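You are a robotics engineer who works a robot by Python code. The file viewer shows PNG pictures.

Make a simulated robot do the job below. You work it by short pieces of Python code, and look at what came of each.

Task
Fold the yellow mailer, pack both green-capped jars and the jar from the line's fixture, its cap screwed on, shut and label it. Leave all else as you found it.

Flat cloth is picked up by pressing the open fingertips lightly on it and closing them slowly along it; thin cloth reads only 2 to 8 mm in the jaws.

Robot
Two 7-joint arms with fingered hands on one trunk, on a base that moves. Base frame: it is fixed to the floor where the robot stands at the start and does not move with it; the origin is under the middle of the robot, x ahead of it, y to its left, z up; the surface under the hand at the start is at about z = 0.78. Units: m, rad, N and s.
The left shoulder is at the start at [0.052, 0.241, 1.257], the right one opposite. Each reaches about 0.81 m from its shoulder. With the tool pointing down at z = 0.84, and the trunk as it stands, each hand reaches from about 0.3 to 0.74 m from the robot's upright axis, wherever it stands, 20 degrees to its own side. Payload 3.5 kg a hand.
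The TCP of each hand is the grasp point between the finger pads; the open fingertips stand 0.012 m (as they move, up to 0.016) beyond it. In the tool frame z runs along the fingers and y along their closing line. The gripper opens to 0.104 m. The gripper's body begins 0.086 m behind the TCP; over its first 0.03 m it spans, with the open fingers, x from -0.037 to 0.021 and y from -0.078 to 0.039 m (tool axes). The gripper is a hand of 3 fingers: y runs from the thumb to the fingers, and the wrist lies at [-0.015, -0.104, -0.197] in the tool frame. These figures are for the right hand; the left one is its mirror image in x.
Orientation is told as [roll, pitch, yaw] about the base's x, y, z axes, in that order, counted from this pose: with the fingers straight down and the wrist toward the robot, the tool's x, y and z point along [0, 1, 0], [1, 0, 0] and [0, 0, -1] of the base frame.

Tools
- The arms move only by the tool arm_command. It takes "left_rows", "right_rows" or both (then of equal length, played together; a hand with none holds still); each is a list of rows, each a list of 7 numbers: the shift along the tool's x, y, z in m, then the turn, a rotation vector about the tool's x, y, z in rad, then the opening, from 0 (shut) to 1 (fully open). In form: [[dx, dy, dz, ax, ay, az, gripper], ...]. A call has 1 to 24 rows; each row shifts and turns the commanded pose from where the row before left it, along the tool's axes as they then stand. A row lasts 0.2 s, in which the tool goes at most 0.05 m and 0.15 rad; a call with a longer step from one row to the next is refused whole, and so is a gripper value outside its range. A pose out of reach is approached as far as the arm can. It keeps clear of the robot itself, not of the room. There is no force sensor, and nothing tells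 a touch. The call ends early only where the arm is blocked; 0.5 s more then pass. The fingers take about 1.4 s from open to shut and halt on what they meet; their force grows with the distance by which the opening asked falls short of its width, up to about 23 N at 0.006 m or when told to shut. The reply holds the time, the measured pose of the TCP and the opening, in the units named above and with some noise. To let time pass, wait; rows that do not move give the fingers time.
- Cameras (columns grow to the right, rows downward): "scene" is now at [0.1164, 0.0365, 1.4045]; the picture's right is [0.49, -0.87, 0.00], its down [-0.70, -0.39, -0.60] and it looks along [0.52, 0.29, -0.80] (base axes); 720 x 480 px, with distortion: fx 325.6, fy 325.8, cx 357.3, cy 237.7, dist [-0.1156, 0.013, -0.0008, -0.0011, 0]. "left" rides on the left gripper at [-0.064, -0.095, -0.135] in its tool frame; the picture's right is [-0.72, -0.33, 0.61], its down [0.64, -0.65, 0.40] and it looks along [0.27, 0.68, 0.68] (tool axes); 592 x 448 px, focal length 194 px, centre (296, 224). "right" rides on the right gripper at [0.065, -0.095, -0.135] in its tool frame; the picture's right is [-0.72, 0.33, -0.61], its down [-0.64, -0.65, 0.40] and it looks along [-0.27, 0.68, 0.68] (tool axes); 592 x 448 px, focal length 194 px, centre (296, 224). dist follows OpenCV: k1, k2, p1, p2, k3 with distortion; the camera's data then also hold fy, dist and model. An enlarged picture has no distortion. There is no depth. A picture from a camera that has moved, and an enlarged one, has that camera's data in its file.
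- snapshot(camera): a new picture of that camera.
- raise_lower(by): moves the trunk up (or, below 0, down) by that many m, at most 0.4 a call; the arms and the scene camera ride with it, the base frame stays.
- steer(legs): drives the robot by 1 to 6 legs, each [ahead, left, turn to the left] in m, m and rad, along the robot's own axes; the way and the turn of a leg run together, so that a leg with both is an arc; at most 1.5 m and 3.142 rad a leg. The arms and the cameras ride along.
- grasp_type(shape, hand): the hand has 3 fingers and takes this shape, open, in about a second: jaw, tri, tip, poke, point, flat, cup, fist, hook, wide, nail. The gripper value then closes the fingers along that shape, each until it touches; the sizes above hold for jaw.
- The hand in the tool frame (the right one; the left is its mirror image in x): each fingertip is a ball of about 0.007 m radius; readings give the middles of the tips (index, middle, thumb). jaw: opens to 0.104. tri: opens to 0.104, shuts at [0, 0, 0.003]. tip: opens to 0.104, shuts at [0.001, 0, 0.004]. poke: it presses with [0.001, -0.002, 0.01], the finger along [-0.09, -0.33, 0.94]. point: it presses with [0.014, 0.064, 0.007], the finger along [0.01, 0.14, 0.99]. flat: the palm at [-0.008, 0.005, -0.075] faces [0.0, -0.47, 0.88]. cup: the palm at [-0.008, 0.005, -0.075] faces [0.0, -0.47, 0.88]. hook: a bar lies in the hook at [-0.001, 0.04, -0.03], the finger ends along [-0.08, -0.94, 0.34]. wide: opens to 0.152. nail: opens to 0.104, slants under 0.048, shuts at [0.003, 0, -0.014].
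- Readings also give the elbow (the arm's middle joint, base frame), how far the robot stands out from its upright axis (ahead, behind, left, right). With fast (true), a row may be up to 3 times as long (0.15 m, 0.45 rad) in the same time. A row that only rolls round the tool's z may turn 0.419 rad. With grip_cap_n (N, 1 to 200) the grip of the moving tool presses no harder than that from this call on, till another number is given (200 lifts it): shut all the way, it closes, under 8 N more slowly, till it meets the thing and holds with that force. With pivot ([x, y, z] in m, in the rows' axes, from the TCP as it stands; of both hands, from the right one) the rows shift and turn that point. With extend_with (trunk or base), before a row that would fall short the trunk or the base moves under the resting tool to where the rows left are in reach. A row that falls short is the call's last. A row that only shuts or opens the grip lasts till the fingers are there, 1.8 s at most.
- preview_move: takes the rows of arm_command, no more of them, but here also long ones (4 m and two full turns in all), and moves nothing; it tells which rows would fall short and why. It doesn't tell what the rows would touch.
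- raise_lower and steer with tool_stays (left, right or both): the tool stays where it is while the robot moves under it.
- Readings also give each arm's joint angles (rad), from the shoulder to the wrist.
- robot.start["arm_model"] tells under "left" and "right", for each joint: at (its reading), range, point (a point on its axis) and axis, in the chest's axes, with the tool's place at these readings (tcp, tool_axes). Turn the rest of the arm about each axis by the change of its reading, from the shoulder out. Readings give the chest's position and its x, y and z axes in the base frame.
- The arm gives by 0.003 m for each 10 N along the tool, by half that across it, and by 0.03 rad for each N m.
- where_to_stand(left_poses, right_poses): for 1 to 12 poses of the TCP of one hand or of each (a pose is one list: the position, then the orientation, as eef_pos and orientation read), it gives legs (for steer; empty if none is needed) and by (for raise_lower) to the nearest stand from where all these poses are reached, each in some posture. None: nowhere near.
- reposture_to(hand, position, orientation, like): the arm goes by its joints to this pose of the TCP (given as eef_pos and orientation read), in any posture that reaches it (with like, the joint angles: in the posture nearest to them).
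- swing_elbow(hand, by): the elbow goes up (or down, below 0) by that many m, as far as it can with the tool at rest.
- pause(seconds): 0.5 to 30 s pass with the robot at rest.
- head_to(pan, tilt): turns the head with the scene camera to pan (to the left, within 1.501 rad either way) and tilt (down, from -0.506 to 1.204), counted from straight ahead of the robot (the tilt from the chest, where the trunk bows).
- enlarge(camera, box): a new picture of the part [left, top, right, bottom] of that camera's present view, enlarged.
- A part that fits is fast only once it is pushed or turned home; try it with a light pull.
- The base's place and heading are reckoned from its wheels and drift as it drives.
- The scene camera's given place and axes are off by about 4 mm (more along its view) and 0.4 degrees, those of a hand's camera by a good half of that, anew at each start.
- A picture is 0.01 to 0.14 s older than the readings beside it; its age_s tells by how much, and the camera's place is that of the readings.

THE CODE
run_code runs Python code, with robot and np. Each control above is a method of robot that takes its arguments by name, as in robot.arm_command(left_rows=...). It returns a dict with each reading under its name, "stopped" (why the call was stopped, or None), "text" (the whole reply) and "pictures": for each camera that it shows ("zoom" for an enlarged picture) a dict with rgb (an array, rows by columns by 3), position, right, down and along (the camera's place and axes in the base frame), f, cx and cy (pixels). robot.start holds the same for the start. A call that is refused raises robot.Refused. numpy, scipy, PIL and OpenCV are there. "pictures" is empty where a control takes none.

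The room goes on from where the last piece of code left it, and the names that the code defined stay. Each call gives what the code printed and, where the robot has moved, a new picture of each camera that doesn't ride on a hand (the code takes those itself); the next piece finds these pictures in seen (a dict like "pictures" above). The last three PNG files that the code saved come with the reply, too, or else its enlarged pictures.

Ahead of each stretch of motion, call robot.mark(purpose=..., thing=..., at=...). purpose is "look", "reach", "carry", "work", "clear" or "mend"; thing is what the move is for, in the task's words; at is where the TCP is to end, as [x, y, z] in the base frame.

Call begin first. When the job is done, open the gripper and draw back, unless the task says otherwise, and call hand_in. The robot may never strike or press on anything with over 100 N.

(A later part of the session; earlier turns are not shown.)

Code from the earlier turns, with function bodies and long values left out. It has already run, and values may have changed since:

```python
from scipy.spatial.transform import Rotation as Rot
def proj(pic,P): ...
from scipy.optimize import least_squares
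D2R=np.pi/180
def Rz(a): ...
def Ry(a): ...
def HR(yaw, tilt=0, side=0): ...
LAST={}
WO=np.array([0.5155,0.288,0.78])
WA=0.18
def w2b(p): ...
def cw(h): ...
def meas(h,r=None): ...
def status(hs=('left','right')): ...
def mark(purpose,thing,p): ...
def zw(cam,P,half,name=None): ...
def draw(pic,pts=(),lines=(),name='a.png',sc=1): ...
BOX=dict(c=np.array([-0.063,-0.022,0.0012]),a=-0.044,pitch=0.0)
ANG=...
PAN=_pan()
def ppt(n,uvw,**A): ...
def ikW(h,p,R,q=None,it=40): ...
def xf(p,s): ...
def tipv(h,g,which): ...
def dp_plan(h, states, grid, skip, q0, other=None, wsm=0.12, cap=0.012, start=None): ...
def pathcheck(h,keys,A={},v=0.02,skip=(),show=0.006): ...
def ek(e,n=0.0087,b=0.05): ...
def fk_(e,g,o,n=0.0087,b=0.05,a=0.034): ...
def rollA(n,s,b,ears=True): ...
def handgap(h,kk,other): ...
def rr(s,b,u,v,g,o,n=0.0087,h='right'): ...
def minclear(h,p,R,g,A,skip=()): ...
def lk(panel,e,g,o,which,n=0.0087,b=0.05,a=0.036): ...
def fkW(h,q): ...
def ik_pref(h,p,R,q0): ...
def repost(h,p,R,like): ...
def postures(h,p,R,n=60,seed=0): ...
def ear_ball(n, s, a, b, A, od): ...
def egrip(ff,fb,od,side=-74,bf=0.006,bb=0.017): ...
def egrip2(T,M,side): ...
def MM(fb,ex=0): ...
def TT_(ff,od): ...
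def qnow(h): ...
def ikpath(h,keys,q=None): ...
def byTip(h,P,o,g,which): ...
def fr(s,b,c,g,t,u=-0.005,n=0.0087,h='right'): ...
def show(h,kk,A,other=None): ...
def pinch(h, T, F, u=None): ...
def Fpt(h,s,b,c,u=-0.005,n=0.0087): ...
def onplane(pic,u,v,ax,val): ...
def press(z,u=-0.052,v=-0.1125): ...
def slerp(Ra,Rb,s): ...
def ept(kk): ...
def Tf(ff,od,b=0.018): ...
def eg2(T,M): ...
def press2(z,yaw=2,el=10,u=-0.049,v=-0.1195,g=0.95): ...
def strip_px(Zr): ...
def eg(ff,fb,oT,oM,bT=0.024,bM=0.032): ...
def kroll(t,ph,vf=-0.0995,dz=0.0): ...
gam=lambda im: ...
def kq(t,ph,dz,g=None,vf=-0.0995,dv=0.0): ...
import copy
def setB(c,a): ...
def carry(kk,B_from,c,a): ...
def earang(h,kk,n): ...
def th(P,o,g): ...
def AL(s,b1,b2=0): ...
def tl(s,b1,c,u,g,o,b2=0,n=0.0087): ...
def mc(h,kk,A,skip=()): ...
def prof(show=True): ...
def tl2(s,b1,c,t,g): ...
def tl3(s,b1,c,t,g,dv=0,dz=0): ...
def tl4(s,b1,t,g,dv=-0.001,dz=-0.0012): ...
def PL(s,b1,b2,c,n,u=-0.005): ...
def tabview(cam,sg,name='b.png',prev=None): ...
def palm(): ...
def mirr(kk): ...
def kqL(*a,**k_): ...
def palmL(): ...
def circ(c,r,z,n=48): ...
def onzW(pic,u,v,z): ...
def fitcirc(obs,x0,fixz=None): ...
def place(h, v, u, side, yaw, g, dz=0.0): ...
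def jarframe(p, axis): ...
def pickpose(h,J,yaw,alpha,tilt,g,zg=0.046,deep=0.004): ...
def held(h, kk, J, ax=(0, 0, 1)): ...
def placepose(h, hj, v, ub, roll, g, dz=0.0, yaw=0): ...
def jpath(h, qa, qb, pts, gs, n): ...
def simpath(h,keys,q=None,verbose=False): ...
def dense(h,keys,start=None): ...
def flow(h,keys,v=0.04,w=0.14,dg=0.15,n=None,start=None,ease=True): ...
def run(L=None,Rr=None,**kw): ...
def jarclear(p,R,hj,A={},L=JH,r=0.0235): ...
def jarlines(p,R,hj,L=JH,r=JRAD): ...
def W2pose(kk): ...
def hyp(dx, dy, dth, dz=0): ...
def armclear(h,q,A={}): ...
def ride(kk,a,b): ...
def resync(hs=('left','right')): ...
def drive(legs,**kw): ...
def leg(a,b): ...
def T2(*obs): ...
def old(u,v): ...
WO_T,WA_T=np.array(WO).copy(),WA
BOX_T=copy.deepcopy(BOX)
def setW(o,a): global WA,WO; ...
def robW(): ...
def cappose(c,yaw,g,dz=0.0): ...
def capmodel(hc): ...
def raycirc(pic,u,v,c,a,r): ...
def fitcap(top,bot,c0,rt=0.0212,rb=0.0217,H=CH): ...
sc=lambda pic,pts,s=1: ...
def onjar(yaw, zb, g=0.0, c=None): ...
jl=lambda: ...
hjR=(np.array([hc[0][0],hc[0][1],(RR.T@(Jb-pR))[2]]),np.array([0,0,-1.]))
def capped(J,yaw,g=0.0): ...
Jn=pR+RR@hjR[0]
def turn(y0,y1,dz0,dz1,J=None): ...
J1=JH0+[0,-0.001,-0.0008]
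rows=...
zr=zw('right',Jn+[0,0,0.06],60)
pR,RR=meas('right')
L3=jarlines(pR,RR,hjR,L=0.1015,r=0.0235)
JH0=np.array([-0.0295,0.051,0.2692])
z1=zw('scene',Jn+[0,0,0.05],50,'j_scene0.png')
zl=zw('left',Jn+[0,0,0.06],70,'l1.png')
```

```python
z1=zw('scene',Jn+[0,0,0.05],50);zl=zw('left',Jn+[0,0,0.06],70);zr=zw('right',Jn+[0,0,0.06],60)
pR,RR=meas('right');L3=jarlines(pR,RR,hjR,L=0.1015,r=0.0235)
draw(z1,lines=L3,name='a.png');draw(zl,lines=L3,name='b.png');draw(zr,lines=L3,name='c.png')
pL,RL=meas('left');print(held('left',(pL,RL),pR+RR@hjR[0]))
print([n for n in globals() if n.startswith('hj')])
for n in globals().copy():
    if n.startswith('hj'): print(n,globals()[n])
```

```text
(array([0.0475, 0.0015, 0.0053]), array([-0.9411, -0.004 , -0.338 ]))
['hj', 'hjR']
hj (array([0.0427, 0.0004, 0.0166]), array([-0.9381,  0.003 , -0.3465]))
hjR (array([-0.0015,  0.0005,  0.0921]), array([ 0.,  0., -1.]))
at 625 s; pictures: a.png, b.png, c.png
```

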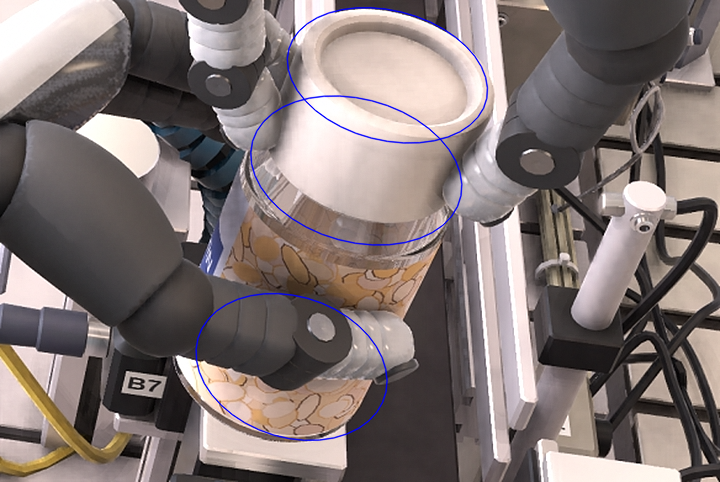

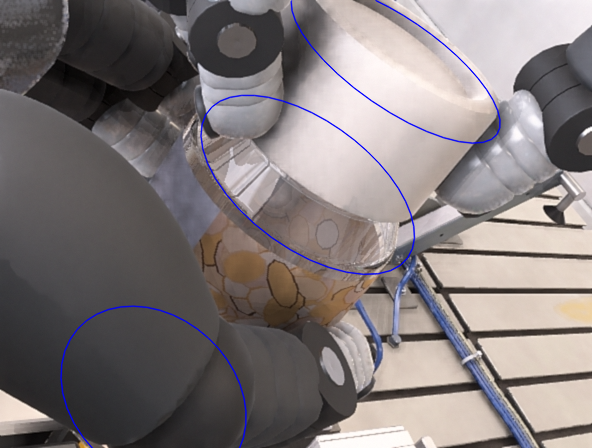

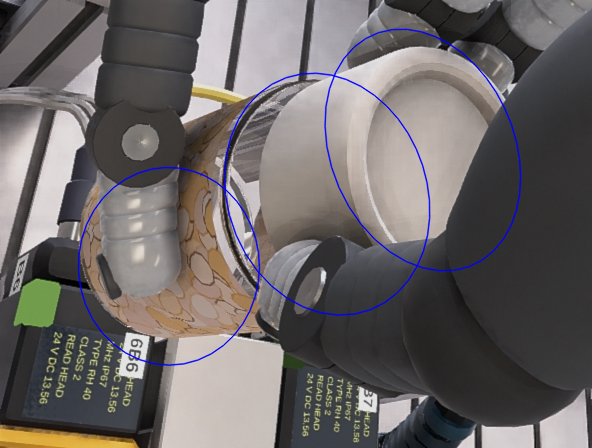

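```python
k=cw('left');back=-k[1][:,2].copy();back[2]=0;back/=np.linalg.norm(back)
mark('reach','jar from the fixture',k[0]+0.008*back)
r=run([(k[0],k[1],0.45),(k[0],k[1],0.6),(k[0]+0.003*back,k[1],0.6),(k[0]+0.008*back,k[1],0.6)],None);status()
z1=zw('scene',Jn+[0,0,0.05],50);zl=zw('left',Jn+[0,0,0.06],70);zr=zw('right',Jn+[0,0,0.06],60)
pR,RR=meas('right');L3=jarlines(pR,RR,hjR,L=0.1015,r=0.0235)
draw(z1,lines=L3,name='a.png');draw(zl,lines=L3,name='b.png');draw(zr,lines=L3,name='c.png')
pL,RL=meas('left'); print(held('left',(pL,RL),pR+RR@hjR[0]))
```

```text
left W [-0.0287  0.0588  0.3179] err mm [1.2 0.9 1.4] rot err [-0.002  0.001 -0.004] open 0.0604 q [ 1.22  0.32 -1.66  1.58  0.   -0.21  2.59]
left W [-0.0287  0.0588  0.3179] err mm [1.2 0.9 1.4] rot err [-0.002  0.001 -0.004] open 0.0604 q [ 1.22  0.32 -1.66  1.58  0.   -0.21  2.59]
right W [-0.0328  0.0533  0.361 ] err mm [-1.7  2.2  0. ] rot err [ 0.002 -0.001  0.001] open 0.0338 q [ 1.27  0.9  -1.11  1.93  1.45 -1.17 -0.03]
(array([ 0.0442, -0.002 ,  0.0219]), array([-0.9405, -0.001 , -0.3399]))
at 627 s; pictures: scene, a.png, b.png, c.png
```

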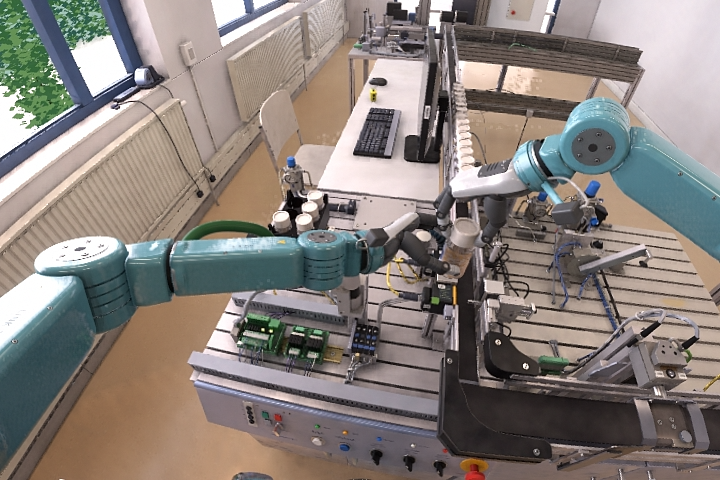

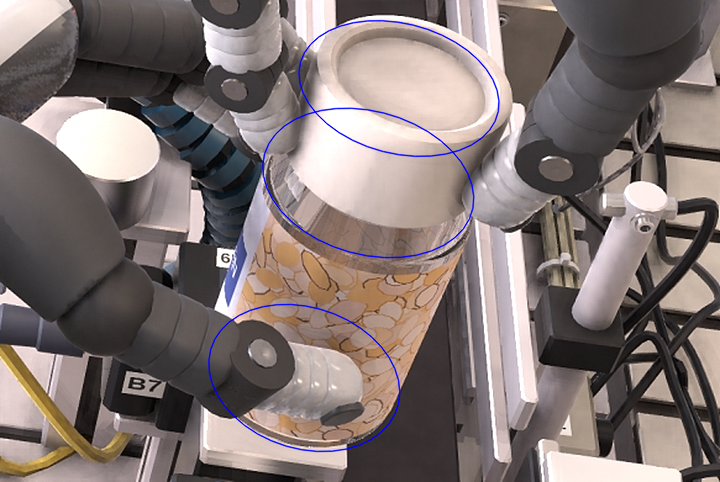

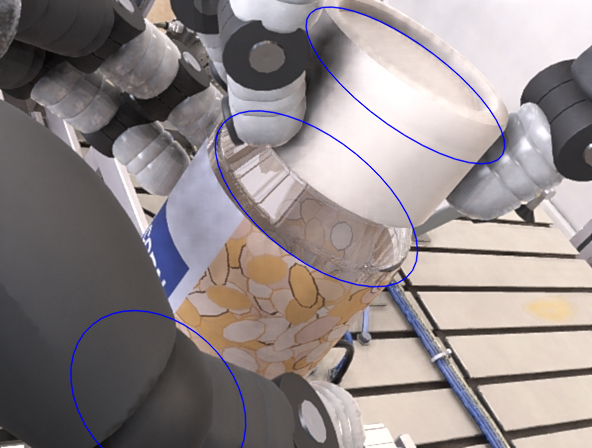

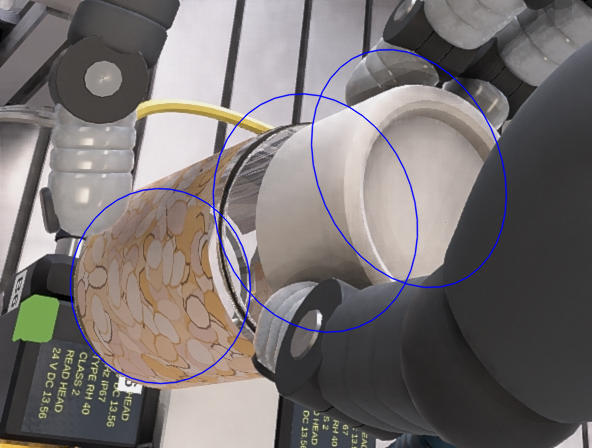

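```python
Jn=pR+RR@hjR[0]+[0.001,-0.0005,0];print(Jn)
kl=pickpose('left',Jn-[0.0012,0.0009,0.0005],-4,70,0,0.6,deep=0.003)
mark('reach','jar from the fixture',kl[0])
k=cw('left')
r=run([(0.5*(k[0]+kl[0]),kl[1],0.58),(kl[0],kl[1],0.52),(kl[0],kl[1],0.0)],None);status();print(LAST['left_fingertips'])
z1=zw('scene',Jn+[0,0,0.05],50,'a.png');zr=zw('right',Jn+[0,0,0.06],60,'c.png')
```

```text
[-0.0302  0.0528  0.2689]
left W [-0.0313  0.0494  0.3163] err mm [0.3 0.5 1.9] rot err [-0.002  0.001 -0.002] open 0.0373 q [ 1.21  0.29 -1.65  1.56 -0.   -0.22  2.58]
left W [-0.0313  0.0494  0.3163] err mm [0.3 0.5 1.9] rot err [-0.002  0.001 -0.002] open 0.0373 q [ 1.21  0.29 -1.65  1.56 -0.   -0.22  2.58]
right W [-0.0326  0.0546  0.3614] err mm [-1.5  3.4  0.4] rot err [ 0.004 -0.002  0.001] open 0.0337 q [ 1.27  0.9  -1.11  1.93  1.45 -1.17 -0.03]
[[-0.007, 0.0253, 0.0051], [0.0106, 0.0255, 0.003], [0.0001, -0.0273, 0.0029]]
at 629 s; pictures: scene, a.png, c.png
```

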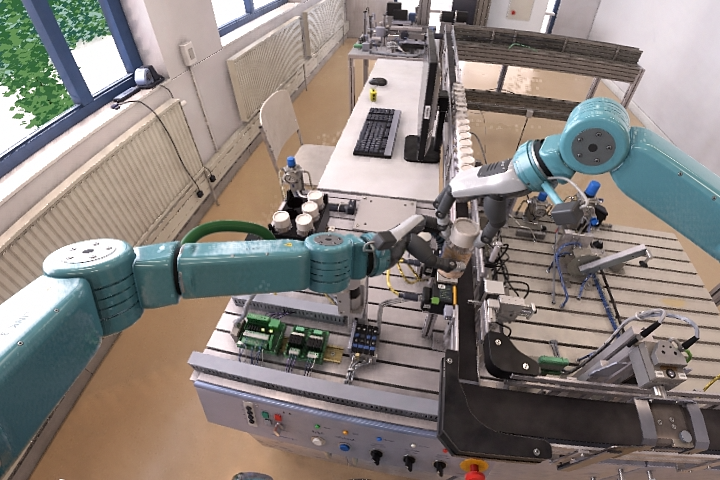

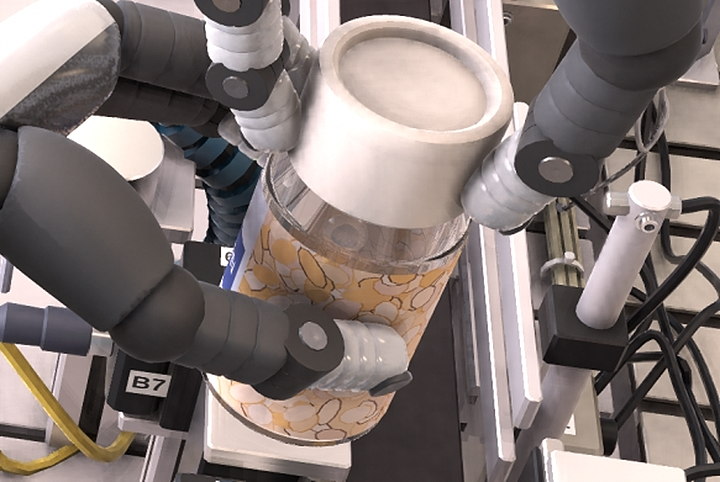

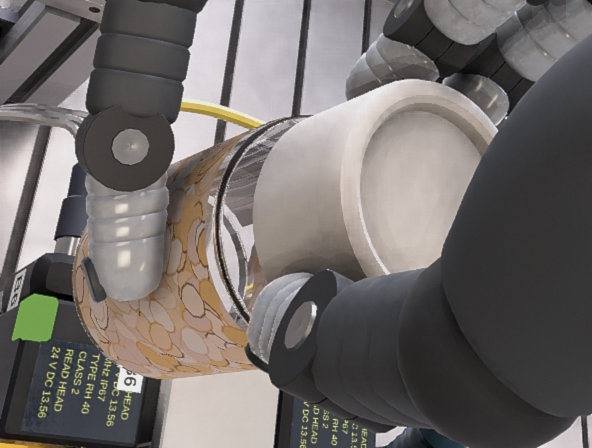

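```python
print(WO_T,WA_T,BOX_T,ANG)
for n in PAN: print(n,PAN[n])
pL,RL=meas('left');hj3=held('left',(pL,RL),Jn+[0,0.001,0]);print(hj3)
print(LAST['text'] if 'text' in LAST else '')
```

```text
[0.5155 0.288  0.78  ] 0.18 {'c': array([-0.092 , -0.0908,  0.0012]), 'a': np.float64(-0.05286952234427245), 'pitch': 0, 'roll': 0} {'front': np.float64(84.68518788178712), 'back': np.float64(86.22008530839061), 'lid': np.float64(-2.919114595440345), 'tuck': 0.0, 'earFL': 90, 'earFR': 90, 'earBL': 90, 'earBR': 90, 'dustL': 0.0, 'dustR': np.float64(-15.968459510749573), 'sideL': np.float64(89.26096396354326), 'sideR': np.float64(89.66692935540495), 'stripL': 90, 'stripR': 88, 'innerL': 89, 'innerR': 90}
base (None, None, None, [(-0.0715, -0.118), (0.0715, -0.118), (0.0715, 0.118), (-0.0715, 0.118)])
front ('base', (-0.0715, 0), (0, 1), [(-0.0715, -0.115), (-0.144, -0.115), (-0.144, 0.115), (-0.0715, 0.115)])
back ('base', (0.0715, 0), (0, -1), [(0.0715, -0.115), (0.1445, -0.115), (0.1445, 0.115), (0.0715, 0.115)])
lid ('back', (0.1445, 0), (0, -1), [(0.1445, -0.107), (0.2835, -0.107), (0.2835, 0.107), (0.1445, 0.107)])
tuck ('lid', (0.2835, 0), (0, -1), [(0.2835, -0.1025), (0.337, -0.1025), (0.352, -0.087), (0.352, 0.087), (0.337, 0.1025), (0.2835, 0.1025)])
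earFL ('front', (0, 0.115), (1, 0), [(-0.0745, 0.115), (-0.0745, 0.178), (-0.078, 0.182), (-0.127, 0.182), (-0.14, 0.157), (-0.142, 0.115)])
earBL ('back', (0, 0.115), (1, 0), [(0.0745, 0.115), (0.0745, 0.178), (0.078, 0.182), (0.127, 0.182), (0.14, 0.157), (0.142, 0.115)])
dustL ('lid', (0, 0.107), (1, 0), [(0.147, 0.107), (0.15, 0.12), (0.165, 0.141), (0.207, 0.171), (0.256, 0.171), (0.279, 0.107)])
sideL ('base', (0, 0.118), (1, 0), [(-0.073, 0.118), (-0.073, 0.191), (0.073, 0.191), (0.073, 0.118)])
stripL ('sideL', (0, 0.191), (1, 0), [(-0.068, 0.191), (-0.068, 0.198), (0.068, 0.198), (0.068, 0.191)])
innerL ('stripL', (0, 0.198), (1, 0), [(-0.068, 0.198), (-0.0655, 0.269), (0.0655, 0.269), (0.068, 0.198)])
earFR ('front', (0, -0.115), (-1, 0), [(-0.0745, -0.115), (-0.0745, -0.178), (-0.078, -0.182), (-0.127, -0.182), (-0.14, -0.157), (-0.142, -0.115)])
earBR ('back', (0, -0.115), (-1, 0), [(0.0745, -0.115), (0.0745, -0.178), (0.078, -0.182), (0.127, -0.182), (0.14, -0.157), (0.142, -0.115)])
dustR ('lid', (0, -0.107), (-1, 0), [(0.147, -0.107), (0.15, -0.12), (0.165, -0.141), (0.207, -0.171), (0.256, -0.171), (0.279, -0.107)])
sideR ('base', (0, -0.118), (-1, 0), [(-0.073, -0.118), (-0.073, -0.191), (0.073, -0.191), (0.073, -0.118)])
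stripR ('sideR', (0, -0.191), (-1, 0), [(-0.068, -0.191), (-0.068, -0.198), (0.068, -0.198), (0.068, -0.191)])
innerR ('stripR', (0, -0.198), (-1, 0), [(-0.068, -0.198), (-0.0655, -0.269), (0.0655, -0.269), (0.068, -0.198)])
(array([0.0461, 0.0009, 0.0119]), array([-0.9405, -0.001 , -0.3399]))
time_s: 629.5
left_eef_pos: [-0.9783, -0.7679, 1.0963]
left_orientation: [-1.224, 0.001, -3.033]
left_opening: 0.0373
left_shape: jaw
left_fingertips: [[-0.007, 0.0253, 0.0051], [0.0106, 0.0255, 0.003], [0.0001, -0.0273, 0.0029]]
left_joint angles: [1.208, 0.291, -1.653, 1.562, -0.002, -0.222, 2.581]
left_elbow: [-0.6867, -1.1573, 1.2117]
right_eef_pos: [-0.9761, -0.7728, 1.1414]
right_orientation: [0.0, -0.004, -1.826]
right_opening: 0.0337
right_shape: jaw
right_fingertips: [[0.0058, 0.0229, 0.0037], [-0.0109, 0.026, 0.0048], [0.0008, -0.0274, 0.0029]]
right_joint angles: [1.271, 0.904, -1.107, 1.93, 1.452, -1.169, -0.031]
right_elbow: [-0.8614, -0.4166, 1.2734]
left joints allow a turn about the tool's z of: [1.396, -0.698]
trunk travel left (down, up): [-0.429, 0.325]
robot x, y, heading: [-0.4911, -0.7776, -2.815]
stands out: [0.53, 0.24, 0.361, 0.535]
chest position: [-0.5071, -0.7823, 1.3346]
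chest axes: [[-0.9462, -0.32, -0.048], [0.3204, -0.9473, 0.0], [-0.0454, -0.0154, 0.9988]]
head pan, tilt: [0.002, 0.799]
at 629 s; pictures: none, as the robot has not moved
```

```python
WO_S,WA_S=WO.copy(),WA
x,y,hd=LAST['robot x, y, heading']
def setV(stand=(-0.559,0.002),dz=0.15):
    x,y,hd=LAST['robot x, y, heading'];o=np.array([x,y,0.78+dz])-Rz(hd)@np.r_[stand,0];setW(o,hd)
setV();BOX.update(copy.deepcopy(BOX_T));print(robW());status()
kp=placepose('left',hj3,0.0,0.063,0,0.0);print(kp)
for o in postures('left',kp[0],kp[1]): print(o)
print(Rot.from_matrix(cw('left')[1].T@kp[1]).magnitude()/D2R)
for roll in (-15,0,15):
    kp=placepose('left',hj3,0.0,0.063,roll,0.0);print(roll,np.round(kp[0],3),minclear if False else '',jarclear(kp[0],kp[1],hj3))
```

```text
[-0.559  0.002  0.   ]
left W [-0.1007 -0.1635  0.1663] err mm [0.3 0.4 1.9] rot err [-0.002  0.001 -0.002] open 0.0373 q [ 1.21  0.29 -1.65  1.56 -0.   -0.22  2.58]
right W [-0.1012 -0.1581  0.2114] err mm [-1.   3.6  0.4] rot err [ 0.003 -0.002  0.001] open 0.0337 q [ 1.27  0.9  -1.11  1.93  1.45 -1.17 -0.03]
(array([-0.0763, -0.0908,  0.0207]), array([[ 0.9392, -0.0518,  0.3394],
       [-0.0488, -0.9987, -0.0176],
       [ 0.3399, -0.    , -0.9405]]), 0.0)
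(np.float64(0.16), np.float64(0.12), array([ 0.53, -0.28, -0.42,  1.3 , -2.72,  1.29,  1.89]))
(np.float64(0.17), np.float64(0.35), array([ 0.69, -0.06, -0.78,  1.3 ,  0.7 , -1.14, -0.98]))
(np.float64(0.18), np.float64(0.37), array([ 0.71, -0.03, -0.83,  1.3 , -2.4 ,  1.11,  2.19]))
(np.float64(0.21), np.float64(0.49), array([ 0.9 ,  0.09, -1.15,  1.3 ,  0.94, -0.93, -0.76]))
(np.float64(0.23), np.float64(0.52), array([ 0.96,  0.12, -1.25,  1.3 , -2.14,  0.87,  2.43]))
(np.float64(0.29), np.float64(0.55), array([ 1.24,  0.15, -1.67,  1.3 ,  1.22, -0.6 , -0.51]))
(np.float64(0.36), np.float64(0.42), array([ 1.53,  0.04, -2.15,  1.3 ,  1.49, -0.27, -0.35]))
114.63158237590349
-15 [-0.076 -0.092  0.021]  (-6, 'back')
0 [-0.076 -0.091  0.021]  (-6, 'back')
15 [-0.076 -0.09   0.021]  (-6, 'back')
at 629 s; pictures: none, as the robot has not moved
```

```python
setV((-0.455,0.0));BOX.update(dict(c=np.array([0,0,0.0012]),a=0.0));status()
LAST0=dict(LAST);hyp(0,0,0,-0.15);setW(WO-[0,0,0.15],WA)
def flappt(h,s,d,w=0,**A):
    sg=1 if h=='left' else -1
    return ppt('dustL' if h=='left' else 'dustR',[0.1445+s,sg*(0.107+d),w],**A)
print(flappt('left',0.105,0.04),flappt('left',0.105,0.04,dustL=90),flappt('left',0.105,0.04,dustL=90,lid=60))
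for h in('left','right'):
    sg=1 if h=='left' else -1;key='dustL' if h=='left' else 'dustR'
    for yaw,phi,th in[(-150,0,0),(-125,0,0),(-85,95,0),(-85,95,30),(-85,95,65)]:
        p=flappt(h,0.105,0.04,**{key:phi,'lid':th});R=Ry(-th*D2R)@HR(sg*yaw)
        print(h,yaw,phi,th,np.round(p,3),[(float(o[0]),float(o[1]),o[2].tolist()) for o in postures(h,p,R,n=20) if o[2][5]<0][:3])
kp=placepose('left',hj3,0.0,0.061,0,0.0)
print([(float(o[0]),float(o[1]),o[2].tolist()) for o in postures('left',kp[0],kp[1],n=30)])
LAST.update(LAST0);setV((-0.455,0.0))
```

```text
left W [ 0.0033 -0.1655  0.1663] err mm [0.3 0.4 1.9] rot err [-0.002  0.001 -0.002] open 0.0373 q [ 1.21  0.29 -1.65  1.56 -0.   -0.22  2.58]
right W [ 0.0028 -0.1601  0.2114] err mm [-1.   3.6  0.4] rot err [ 0.003 -0.002  0.001] open 0.0337 q [ 1.27  0.9  -1.11  1.93  1.45 -1.17 -0.03]
[0.0886 0.147  0.1783] [0.0488 0.107  0.183 ] [-0.0332  0.107   0.0992]
left -150 0 0 [0.083 0.147 0.179] []
left -125 0 0 [0.083 0.147 0.179] [(0.36, 0.14, [1.43, 0.19, -0.97, 0.54, 1.62, -1.87, -1.79]), (0.38, 0.24, [1.51, 0.22, -1.34, 0.53, 1.97, -1.77, -1.81]), (0.41, 0.28, [1.68, 0.21, -2.02, 0.53, 2.59, -1.63, -1.93])]
left -85 95 0 [0.043 0.104 0.181] [(0.27, 0.45, [1.05, 0.43, -0.71, 1.47, 1.39, -1.56, -0.72]), (0.35, 0.82, [1.39, 0.62, -1.29, 1.47, 1.78, -1.19, -0.73])]
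left -85 95 30 [-0.006  0.104  0.151] [(0.21, 0.38, [0.67, 0.67, -0.7, 2.14, 0.95, -1.19, -0.66]), (0.29, 0.38, [1.01, 0.86, -1.14, 2.14, 1.0, -0.91, -0.44]), (0.38, 0.38, [1.51, 0.91, -1.73, 2.14, 0.97, -0.62, -0.17])]
left -85 95 65 [-0.035  0.104  0.09 ] [(0.12, 0.28, [-0.14, 0.43, -0.4, 2.23, 0.46, -0.59, -1.37]), (0.15, 0.28, [-0.03, 0.6, -0.57, 2.23, 0.23, -0.52, -1.0]), (0.18, 0.28, [0.15, 0.77, -0.81, 2.23, -0.1, -0.5, -0.51])]
right -150 0 0 [ 0.083 -0.147  0.179] []
right -125 0 0 [ 0.083 -0.147  0.179] [(0.36, 0.1, [1.4, 0.15, -0.82, 0.53, 1.47, -1.91, -1.8]), (0.38, 0.24, [1.51, 0.22, -1.34, 0.53, 1.97, -1.77, -1.82]), (0.41, 0.28, [1.68, 0.2, -2.01, 0.53, 2.58, -1.64, -1.93])]
right -85 95 0 [ 0.043 -0.104  0.181] [(0.27, 0.45, [1.06, 0.42, -0.72, 1.47, 1.39, -1.56, -0.72]), (0.35, 0.82, [1.39, 0.61, -1.29, 1.47, 1.78, -1.19, -0.72])]
right -85 95 30 [-0.006 -0.104  0.151] [(0.21, 0.38, [0.67, 0.66, -0.7, 2.14, 0.95, -1.19, -0.66]), (0.29, 0.38, [1.01, 0.86, -1.14, 2.14, 1.0, -0.92, -0.44]), (0.38, 0.38, [1.51, 0.9, -1.73, 2.14, 0.97, -0.63, -0.17])]
right -85 95 65 [-0.035 -0.104  0.09 ] [(0.12, 0.28, [-0.13, 0.43, -0.41, 2.23, 0.46, -0.59, -1.37]), (0.14, 0.28, [-0.03, 0.6, -0.57, 2.23, 0.23, -0.52, -1.0]), (0.18, 0.28, [0.15, 0.77, -0.82, 2.23, -0.1, -0.51, -0.51])]
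[(0.15, 0.45, [0.53, 0.14, -0.63, 1.6, -2.41, 1.25, 2.13]), (0.18, 0.7, [0.68, 0.3, -0.89, 1.6, 0.87, -1.08, -0.84]), (0.2, 0.59, [0.8, 0.38, -1.08, 1.6, -2.19, 0.96, 2.41]), (0.23, 0.83, [0.95, 0.43, -1.3, 1.6, 1.02, -0.83, -0.62]), (0.3, 0.84, [1.26, 0.45, -1.72, 1.6, 1.12, -0.57, -0.4]), (0.39, 0.29, [1.64, 0.29, -2.27, 1.6, 0.97, -0.19, 0.17]), (0.42, 0.1, [1.75, 0.17, -2.46, 1.6, 0.05, -0.09, 1.25])]
at 629 s; pictures: none, as the robot has not moved
```

```python
p0,R0,_=cw('right');pl,Rl,_=cw('left')
kR=(np.array([0.0,-0.26,0.27]),HR(100),0.5)
rowsR=[(p0,R0,0.45),(p0,R0,0.62),(p0+[0,0,0.004],R0,0.62)]+flow('right',[(p0+[0,0,0.04],R0,0.62),(p0+[0,-0.03,0.06],slerp(R0,kR[1],0.3),0.6),kR],v=0.025,start=(p0+[0,0,0.004],R0,0.62))
kp=placepose('left',hj3,0.0,0.061,0,0.0);kL=(np.array([-0.03,0.16,0.19]),kp[1],0.0)
print([(float(o[0]),float(o[1]),o[2].tolist()) for o in postures('left',kL[0],kL[1],n=30)])
qa=qnow('left');qb,e,m=ikW('left',kL[0],kL[1],np.array([0.8,0.8,-1.1,1.7,1.1,-0.9,-0.5]),it=100);print(qb,e,m)
rowsL=jpath('left',qa,qb,[pl,[-0.01,-0.05,0.18],[-0.025,0.07,0.19],kL[0]],[0,0],20)
print(Rot.from_matrix(Rl.T@fkW('left',qa)[1]).magnitude(),Rot.from_matrix(rowsL[-1][1].T@kL[1]).magnitude())
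rowsL[-1]=kL
simpath('left',rowsL,verbose=True);simpath('right',rowsR);print(len(rowsR))
RL_=[cw('left')]*6+rowsL;RR_=rowsR+[rowsR[-1]]*(len(RL_)-len(rowsR))
print([round(1000*handgap('left',a,(b[0],b[1],max(b[2],0.38)))) for a,b in zip(RL_,RR_)])
print([round(float(min((k[0]+k[1]@(hj3[0]+hj3[1]*t))[2] for t in(0,0.1))),3) for k in rowsL])
o=run(RL_,RR_,preview=True)
```

```text
[(0.23, 0.4, [0.69, 0.7, -0.45, 2.11, 1.29, -1.49, -0.77]), (0.23, 0.4, [0.7, 0.71, -0.46, 2.11, -1.84, 1.48, 2.37]), (0.31, 0.4, [1.01, 0.97, -0.91, 2.11, -1.69, 1.14, 2.44]), (0.31, 0.4, [0.99, 0.96, -0.89, 2.11, 1.45, -1.15, -0.7]), (0.36, 0.4, [1.29, 1.05, -1.26, 2.11, 1.54, -0.96, -0.68]), (0.42, 0.41, [1.77, 1.05, -1.84, 2.11, -1.47, 0.7, 2.45]), (0.5, 0.17, [2.22, 0.9, -2.4, 2.11, 1.94, -0.4, -0.83])]
[ 1.0745  0.9939 -0.9947  2.1087  1.4766 -1.0912 -0.6927] 2.27066657064739e-16 0.4045489643366875
0.0037334100163300284 1.8245076149300207e-15
[ 0.001 -0.15   0.167] [ 1.08  0.35 -1.48  1.66  0.27 -0.33  2.1 ] 0.0000 0.75
[-0.    -0.134  0.169] [ 0.99  0.38 -1.37  1.75  0.34 -0.44  1.87] 0.0000 0.77
[-0.002 -0.117  0.172] [ 0.93  0.41 -1.29  1.82  0.35 -0.53  1.72] 0.0000 0.69
[-0.004 -0.101  0.174] [ 0.9   0.45 -1.24  1.89  0.36 -0.61  1.61] 0.0000 0.62
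[-0.006 -0.085  0.176] [ 0.89  0.48 -1.21  1.95  0.37 -0.69  1.52] 0.0000 0.56
[-0.008 -0.069  0.178] [ 0.9   0.51 -1.19  2.    0.39 -0.75  1.44] 0.0000 0.51
[-0.01  -0.052  0.18 ] [ 0.92  0.55 -1.18  2.05  0.42 -0.81  1.36] 0.0000 0.46
[-0.012 -0.036  0.181] [ 0.95  0.59 -1.19  2.09  0.47 -0.85  1.27] 0.0000 0.42
[-0.014 -0.02   0.183] [ 0.98  0.63 -1.19  2.12  0.52 -0.89  1.18] 0.0000 0.39
[-0.016 -0.004  0.185] [ 1.03  0.67 -1.2   2.15  0.59 -0.91  1.08] 0.0000 0.37
[-0.018  0.013  0.187] [ 1.07  0.71 -1.22  2.17  0.66 -0.92  0.97] 0.0000 0.35
[-0.021  0.029  0.188] [ 1.11  0.75 -1.23  2.18  0.74 -0.93  0.85] 0.0000 0.33
[-0.023  0.045  0.189] [ 1.15  0.79 -1.24  2.19  0.83 -0.93  0.71] 0.0000 0.33
[-0.024  0.061  0.19 ] [ 1.19  0.83 -1.25  2.19  0.92 -0.92  0.55] 0.0000 0.32
[-0.026  0.078  0.19 ] [ 1.21  0.87 -1.25  2.18  1.02 -0.92  0.37] 0.0000 0.33
[-0.027  0.094  0.19 ] [ 1.23  0.9  -1.25  2.18  1.12 -0.92  0.18] 0.0000 0.34
[-0.028  0.111  0.19 ] [ 1.24  0.94 -1.25  2.16  1.22 -0.92 -0.02] 0.0000 0.35
[-0.029  0.127  0.19 ] [ 1.25  0.97 -1.24  2.15  1.32 -0.94 -0.24] 0.0000 0.36
[-0.029  0.144  0.19 ] [ 1.24  1.01 -1.22  2.13  1.43 -0.96 -0.46] 0.0000 0.38
[-0.03  0.16  0.19] [ 1.23  1.04 -1.19  2.11  1.52 -0.99 -0.68] 0.0000 0.40
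margin 0.32 err 0.0000 maxstep 0.48 end [ 1.23  1.04 -1.19  2.11  1.52 -0.99 -0.68]
margin 0.39 err 0.0000 maxstep 0.23 end [ 1.5   0.92 -1.17  1.46  2.06 -1.61 -1.13]
11
[11, 6, 10, 20, 41, 59, 73, 85, 103, 125, 144, 157, 169, 180, 190, 200, 210, 220, 231, 242, 255, 268, 282, 298, 313, 328]
[0.12, 0.123, 0.127, 0.131, 0.135, 0.139, 0.144, 0.149, 0.154, 0.159, 0.164, 0.169, 0.174, 0.178, 0.181, 0.184, 0.187, 0.19, 0.192, 0.194]
26 rows; every row is in reach
at 629 s; pictures: scene
```

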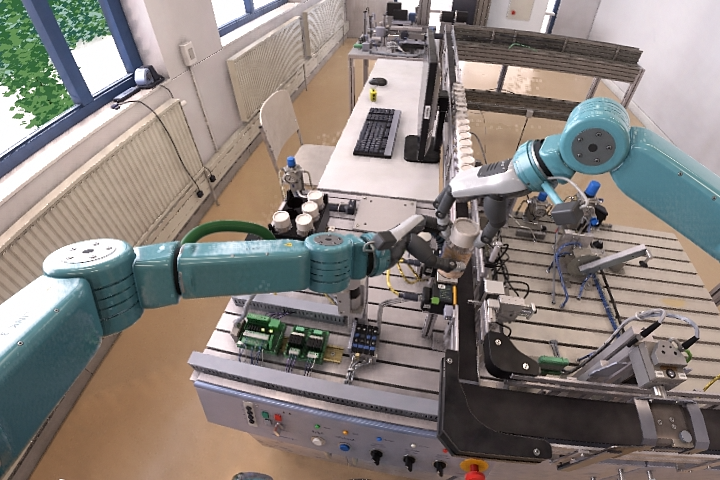

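```python
RR_=[(k[0],k[1],min(k[2],0.54)) for k in RR_]
mark('clear','cap of the jar from the fixture',RR_[6][0])
r=run(RL_[:6],RR_[:6])
print(LAST['left_opening'],LAST['left_fingertips'])
pL,RL=meas('left');zz=zw('scene',pL,50);draw(zz,lines=jarlines(pL,RL,hj3,L=0.1,r=0.0235),name='a.png')
```

```text
left W [ 0.0033 -0.1655  0.1663] err mm [0.3 0.4 1.9] rot err [-0.002  0.001 -0.004] open 0.037 q [ 1.21  0.29 -1.65  1.56 -0.   -0.22  2.58]
right W [ 0.0023 -0.18    0.2617] err mm [-1.5  2.3 -1.7] rot err [ 0.003 -0.001  0.   ] open 0.0555 q [ 1.35  0.91 -1.03  1.85  1.65 -1.3  -0.24]
0.037 [[-0.007, 0.0253, 0.0051], [0.0106, 0.0255, 0.003], [0.0001, -0.0273, 0.0029]]
at 632 s; pictures: scene, a.png
```

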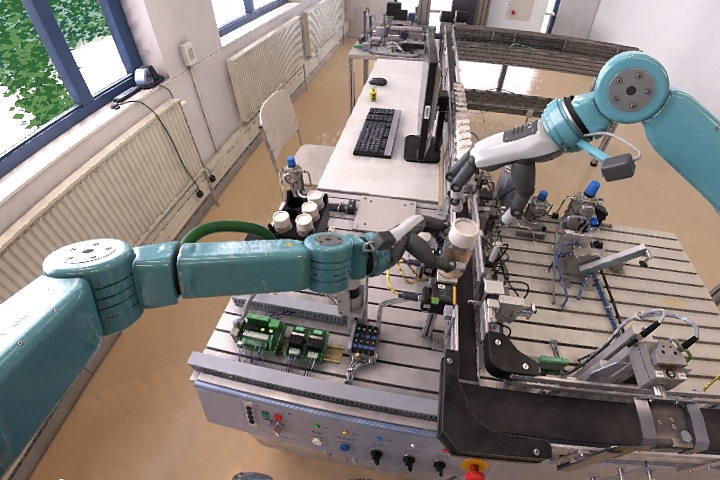

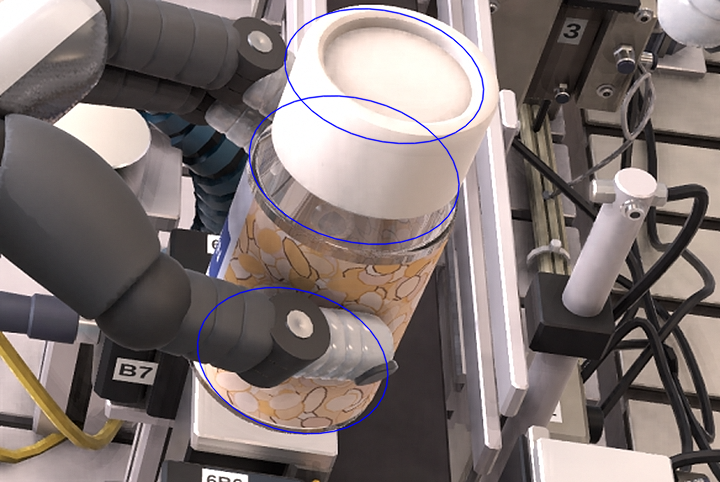

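```python
mark('carry','jar from the fixture',RL_[-1][0])
r=run(RL_[6:],RR_[6:])
print(LAST['left_opening'],LAST['left_fingertips'],LAST['stands out'])
pL,RL=meas('left');zz=zw('scene',pL,60);draw(zz,lines=jarlines(pL,RL,hj3,L=0.1,r=0.0235),name='a.png')
zs=zw('scene',np.array([0.03,-0.22,0.0]),70,'b.png')
```

```text
left W [-0.0301  0.1601  0.1911] err mm [-0.1  0.1  1.1] rot err [-0.004  0.003  0.002] open 0.0356 q [ 2.16  0.94 -2.3   2.1   1.9  -0.47 -0.81]
right W [-0.0023 -0.2575  0.269 ] err mm [-2.3  2.5 -1. ] rot err [-0.002  0.003  0.002] open 0.0521 q [ 1.39  0.88 -0.98  1.47  1.98 -1.7  -1.08]
0.0356 [[-0.007, 0.0253, 0.0051], [0.0106, 0.0259, 0.004], [-0.0005, -0.0259, 0.0037]] [0.541, 0.24, 0.547, 0.531]
at 637 s; pictures: scene, a.png, b.png
```

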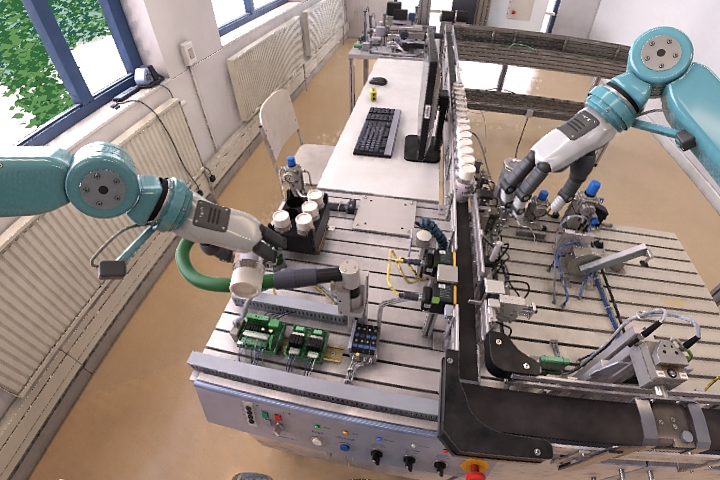

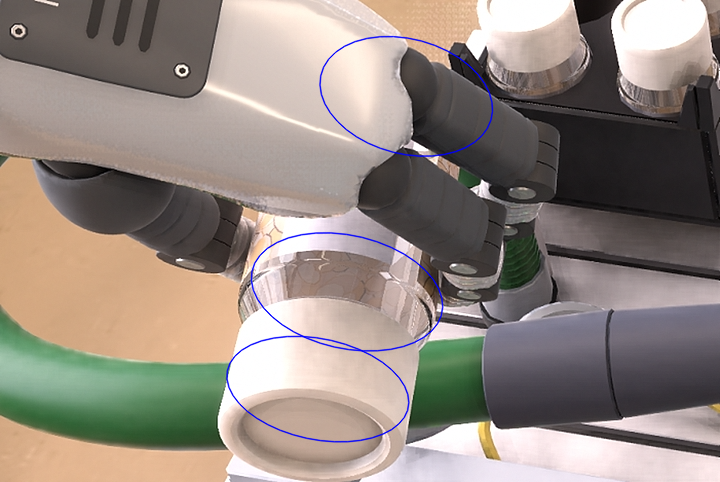

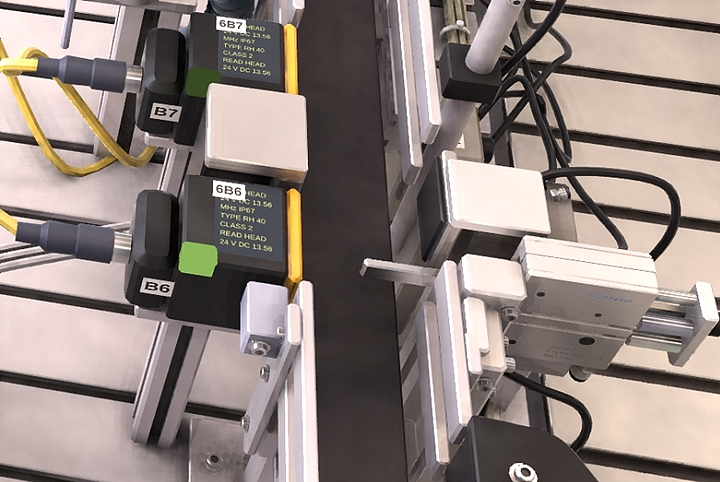

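```python
L3=jarlines(pL,RL,hj3,L=0.1,r=0.0235)
zl=zw('left',pL,75);draw(zl,lines=L3,name='b.png')
zr=zw('right',pL,30);draw(zr,lines=L3,name='c.png')
zz=zw('scene',pL+[-0.02,0,0],55);draw(zz,lines=L3,name='a.png')
```

```text
at 637 s; pictures: b.png, c.png, a.png
```

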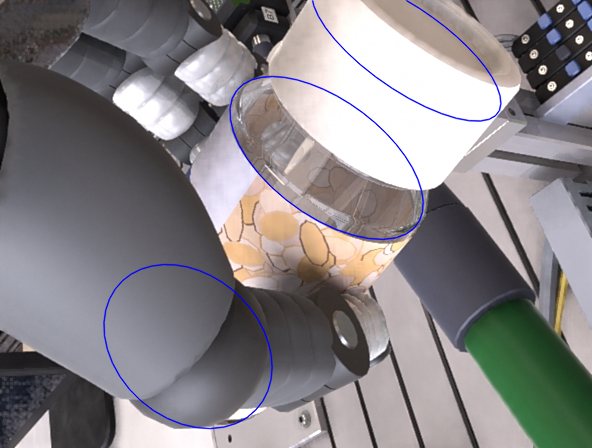

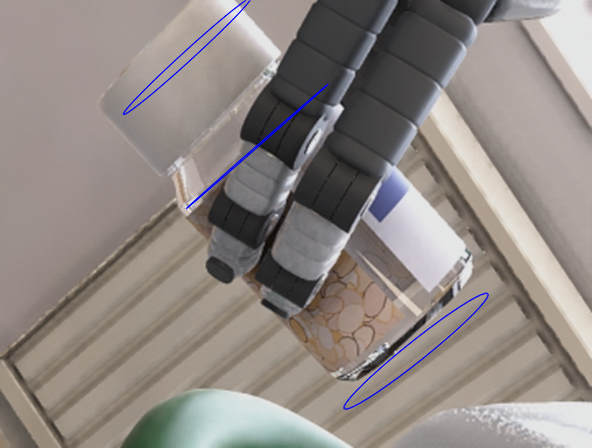

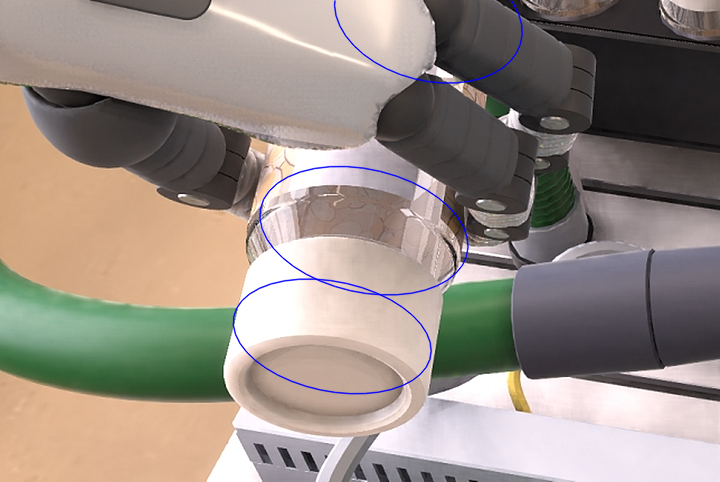

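```python
def ringpts(p,R,hj,z,r,n=240):
    b=p+R@hj[0];a=R@hj[1];e1=np.cross(a,[0.3,0.5,0.8]);e1/=np.linalg.norm(e1);e2=np.cross(a,e1);t=np.linspace(0,2*np.pi,n)[:,None]
    return b+a*z+r*(np.cos(t)*e1+np.sin(t)*e2)
def fitjar(p,R,hj,obs):
    def mk(x):
        a=Rot.from_rotvec([x[3],x[4],x[5]]).apply(hj[1]);return (hj[0]+hj[1]*0.045+x[:3]-a*0.045,a)
    def f(x):
        h=mk(x);o=[]
        for pic,z,r,pts in obs:
            uv=proj(pic,w2b(ringpts(p,R,h,z,r,720)))
            for q in pts:o.append(np.linalg.norm(uv-np.array(q)-0.5,axis=1).min())
        return o+list(x[3:]*10)
    s=least_squares(f,np.zeros(6),x_scale=[.003]*3+[.05]*3,diff_step=None,loss='soft_l1',f_scale=3);print(np.round(s.x,4),np.round(s.fun,1));return mk(s.x)
obs=[(zz,0.0995,0.0212,[(224,372),(432,392),(330,337),(335,432)]),(zz,0.066,0.0235,[(247,235),(350,186),(460,255)]),
     (zl,0.066,0.0235,[(232,110),(260,178),(330,225),(385,240),(423,215)]),
     (zr,0.0995,0.0212,[(99,105),(145,50),(188,2)]),(zr,0.001,0.023,[(338,380),(405,330),(472,255)]),(zr,0.066,0.0235,[(183,208)])]
hj3n=fitjar(pL,RL,(hj3[0]+0.006*hj3[1],hj3[1]),obs);print(hj3n,np.degrees(np.arccos(hj3n[1]@hj3[1])))
L3=jarlines(pL,RL,hj3n,L=0.1,r=0.0235);draw(zl,lines=L3,name='b.png');draw(zr,lines=L3,name='c.png');draw(zz,lines=L3,name='a.png')
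```

```text
[-0.0004 -0.0003 -0.0013 -0.0155  0.0855  0.0447] [ 2.2 17.9 11.8 14.9  7.   0.6  0.8 15.1 20.2  8.1  1.3  5.1  7.2  0.5  3.4  4.2  2.7  5.   3.6 -0.2  0.9  0.4]
(array([0.0411, 0.0027, 0.0049]), array([-0.965 , -0.0483, -0.2579])) 5.601262354750405
at 637 s; pictures: b.png, c.png, a.png
```

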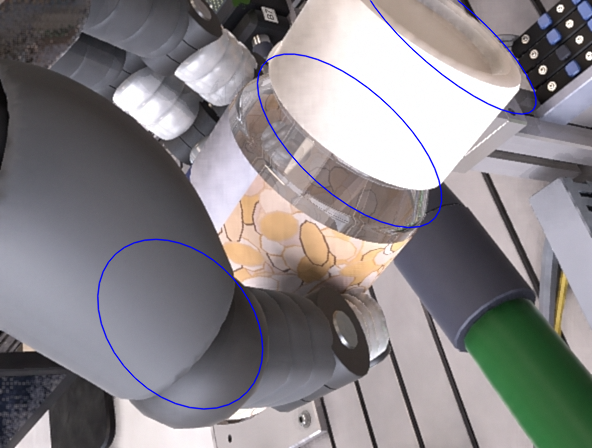

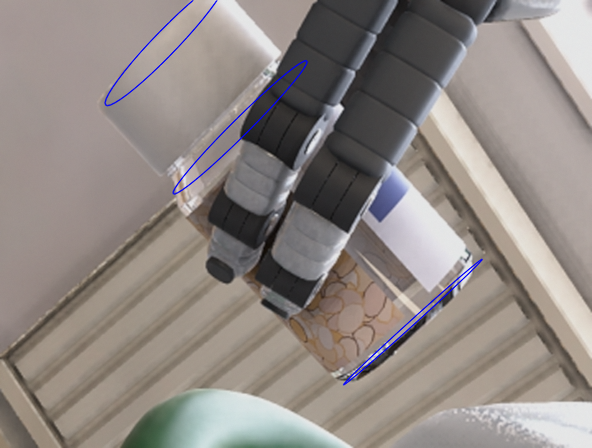

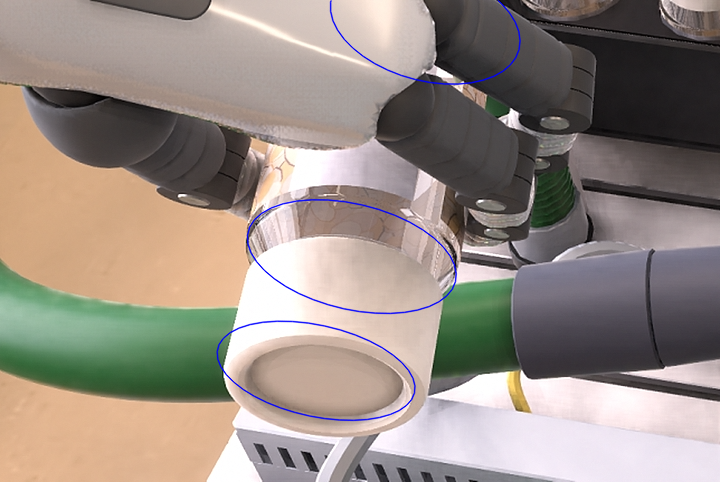

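```python
def fitjar2(p,R,hj,obsf,y0):
    def mk(x):
        a=Rot.from_rotvec([x[3],x[4],x[5]]).apply(hj[1]);return (hj[0]+hj[1]*0.045+x[:3]-a*0.045,a)
    def f(x):
        h=mk(x);o=[]
        for pic,z,r,pts in obsf(x[6:]):
            uv=proj(pic,w2b(ringpts(p,R,h,z,r,2000)))
            for q in pts:o.append(np.linalg.norm(uv-np.array(q)-0.5,axis=1).min())
        return o+list(x[3:6]*10)
    s=least_squares(f,np.r_[np.zeros(6),y0],x_scale=[.003]*3+[.05]*3+[0.003]*len(y0),loss='soft_l1',f_scale=3);print(np.round(s.x,4),np.round(s.fun,1));return mk(s.x),s.x[6:]
def obsf(y):
    return [(zz,y[0],0.0214,[(224,372),(432,392),(330,337),(335,432)]),(zz,y[1],0.0235,[(247,235),(350,186),(460,255)]),
     (zl,y[1],0.0235,[(232,110),(260,178),(330,225),(385,240),(423,215)]),(zl,y[0],0.0214,[(520,82),(480,92),(410,50),(368,0)]),
     (zr,y[0],0.0214,[(99,105),(145,50),(188,2)]),(zr,0.001,0.023,[(338,380),(405,330),(472,255)]),(zr,y[1],0.0235,[(183,208)])]
hj3n,yy=fitjar2(pL,RL,(hj3[0]+0.006*hj3[1],hj3[1]),obsf,[0.101,0.062]);print(hj3n,np.degrees(np.arccos(hj3n[1]@hj3[1])))
L3=[ringpts(pL,RL,hj3n,z,r,60) for z,r in[(0.001,0.023),(yy[1],0.0235),(yy[0],0.0214)]];draw(zl,lines=L3,name='b.png');draw(zr,lines=L3,name='c.png');draw(zz,lines=L3,name='a.png')
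```

```text
[-0.0011 -0.0008 -0.0011 -0.0058  0.0696  0.016   0.0997  0.0635] [ 1.  12.7 13.6 11.2 10.4  8.5  2.3  7.5 11.6  1.8  2.4  1.8 11.2  0.1  4.8  0.1  4.9  1.7  2.   2.3  2.5  2.5  4.1 -0.1  0.7  0.2]
(array([0.0403, 0.0008, 0.0057]), array([-0.9617, -0.018 , -0.2736])) 4.10486676079697
at 637 s; pictures: b.png, c.png, a.png
```

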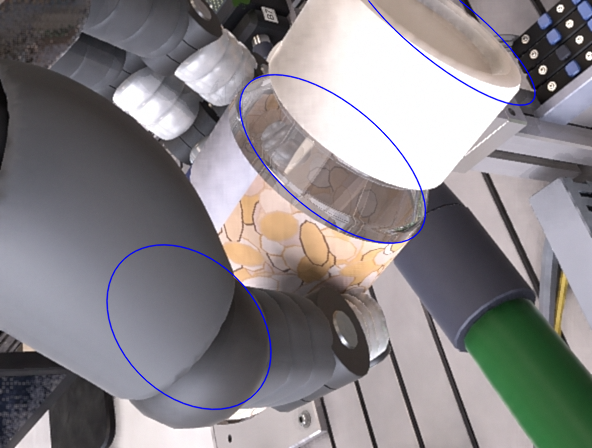

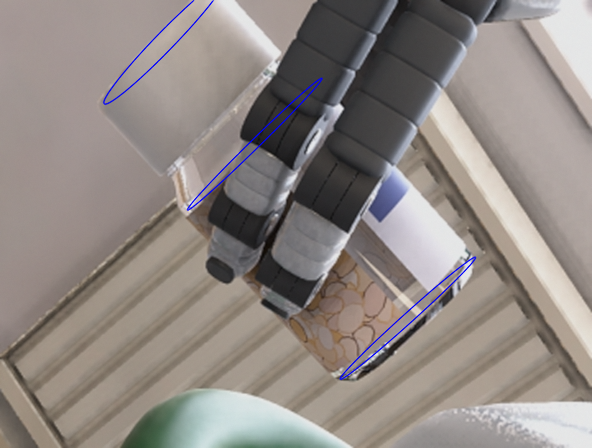

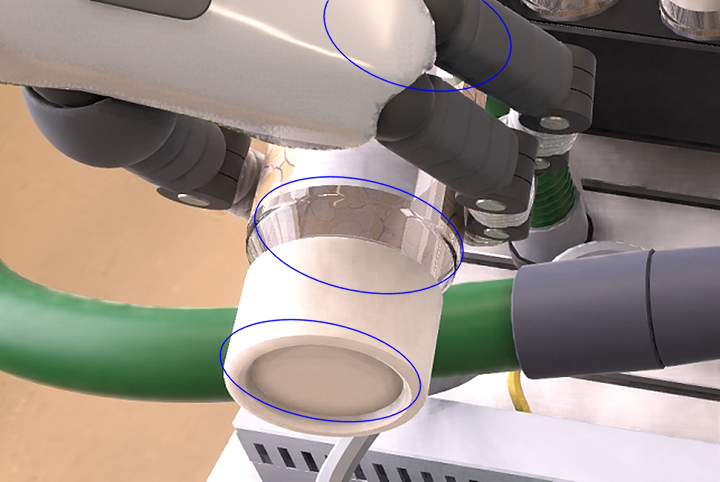

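```python
hj3=hj3n;ZL_ref=zl
setW(WO_T,WA_T);BOX.update(copy.deepcopy(BOX_T));print(robW(),np.degrees(robW()[2]))
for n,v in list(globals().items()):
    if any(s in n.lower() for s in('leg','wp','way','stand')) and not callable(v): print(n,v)
rk=list(globals().keys());print(rk[-120:])
```

```text
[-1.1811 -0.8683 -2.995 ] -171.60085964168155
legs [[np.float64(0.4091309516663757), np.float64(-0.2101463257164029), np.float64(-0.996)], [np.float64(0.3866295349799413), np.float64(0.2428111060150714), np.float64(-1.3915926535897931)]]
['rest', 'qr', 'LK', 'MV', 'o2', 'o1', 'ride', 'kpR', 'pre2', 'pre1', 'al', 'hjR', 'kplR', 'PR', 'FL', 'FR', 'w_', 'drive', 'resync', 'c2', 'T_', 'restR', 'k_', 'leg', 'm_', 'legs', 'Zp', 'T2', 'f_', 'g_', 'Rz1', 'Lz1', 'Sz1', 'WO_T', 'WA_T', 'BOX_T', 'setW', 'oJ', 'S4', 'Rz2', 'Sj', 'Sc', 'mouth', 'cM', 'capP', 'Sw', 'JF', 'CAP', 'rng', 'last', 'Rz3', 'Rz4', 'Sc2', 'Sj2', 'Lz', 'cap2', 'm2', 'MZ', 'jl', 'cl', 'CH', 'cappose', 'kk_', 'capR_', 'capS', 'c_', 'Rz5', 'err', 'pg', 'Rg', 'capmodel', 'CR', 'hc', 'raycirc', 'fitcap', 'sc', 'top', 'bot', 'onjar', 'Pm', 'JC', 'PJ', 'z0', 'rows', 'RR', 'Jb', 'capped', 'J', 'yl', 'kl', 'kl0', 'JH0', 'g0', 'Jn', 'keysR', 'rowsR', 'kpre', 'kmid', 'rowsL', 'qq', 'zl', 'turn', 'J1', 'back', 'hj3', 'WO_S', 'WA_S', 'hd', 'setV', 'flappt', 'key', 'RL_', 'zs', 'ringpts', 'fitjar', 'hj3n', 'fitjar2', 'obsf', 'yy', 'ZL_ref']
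at 637 s; pictures: none, as the robot has not moved
```

```python
w0=robW().copy();w0[2]+=2*np.pi
WPS=[w0,np.array([-0.93,-0.80,178*D2R]),np.array([-0.82,-0.60,120*D2R]),np.array([-0.80,-0.33,60*D2R]),np.array([-0.75,-0.10,0.0])]
legs=[leg(a,b) for a,b in zip(WPS,WPS[1:])];print(np.round(legs,3))
mark('carry','jar from the fixture',ride(cw('left'),w0,WPS[-1])[0])
r=drive(legs)
print(LAST['left_opening'])
```

```text
[[-0.255 -0.054 -0.181]
 [ 0.009 -0.238 -1.012]
 [ 0.283 -0.021 -1.047]
 [ 0.166  0.182 -1.047]]
['robot x, y, heading: [-0.1985, 0.0434, 0.185]', 'stands out: [0.541, 0.24, 0.547, 0.531]'] [-0.7463 -0.1128  0.005 ]
left W [-0.3231  0.0576  0.3407] err mm [0. 0. 0.] rot err [-0. -0.  0.] open 0.035 q [ 2.16  0.94 -2.31  2.11  1.89 -0.46 -0.8 ]
right W [-0.2924 -0.3611  0.4201] err mm [0. 0. 0.] rot err [ 0.  0. -0.] open 0.0522 q [ 1.39  0.88 -0.98  1.46  1.98 -1.7  -1.08]
0.035
at 647 s; pictures: scene
```

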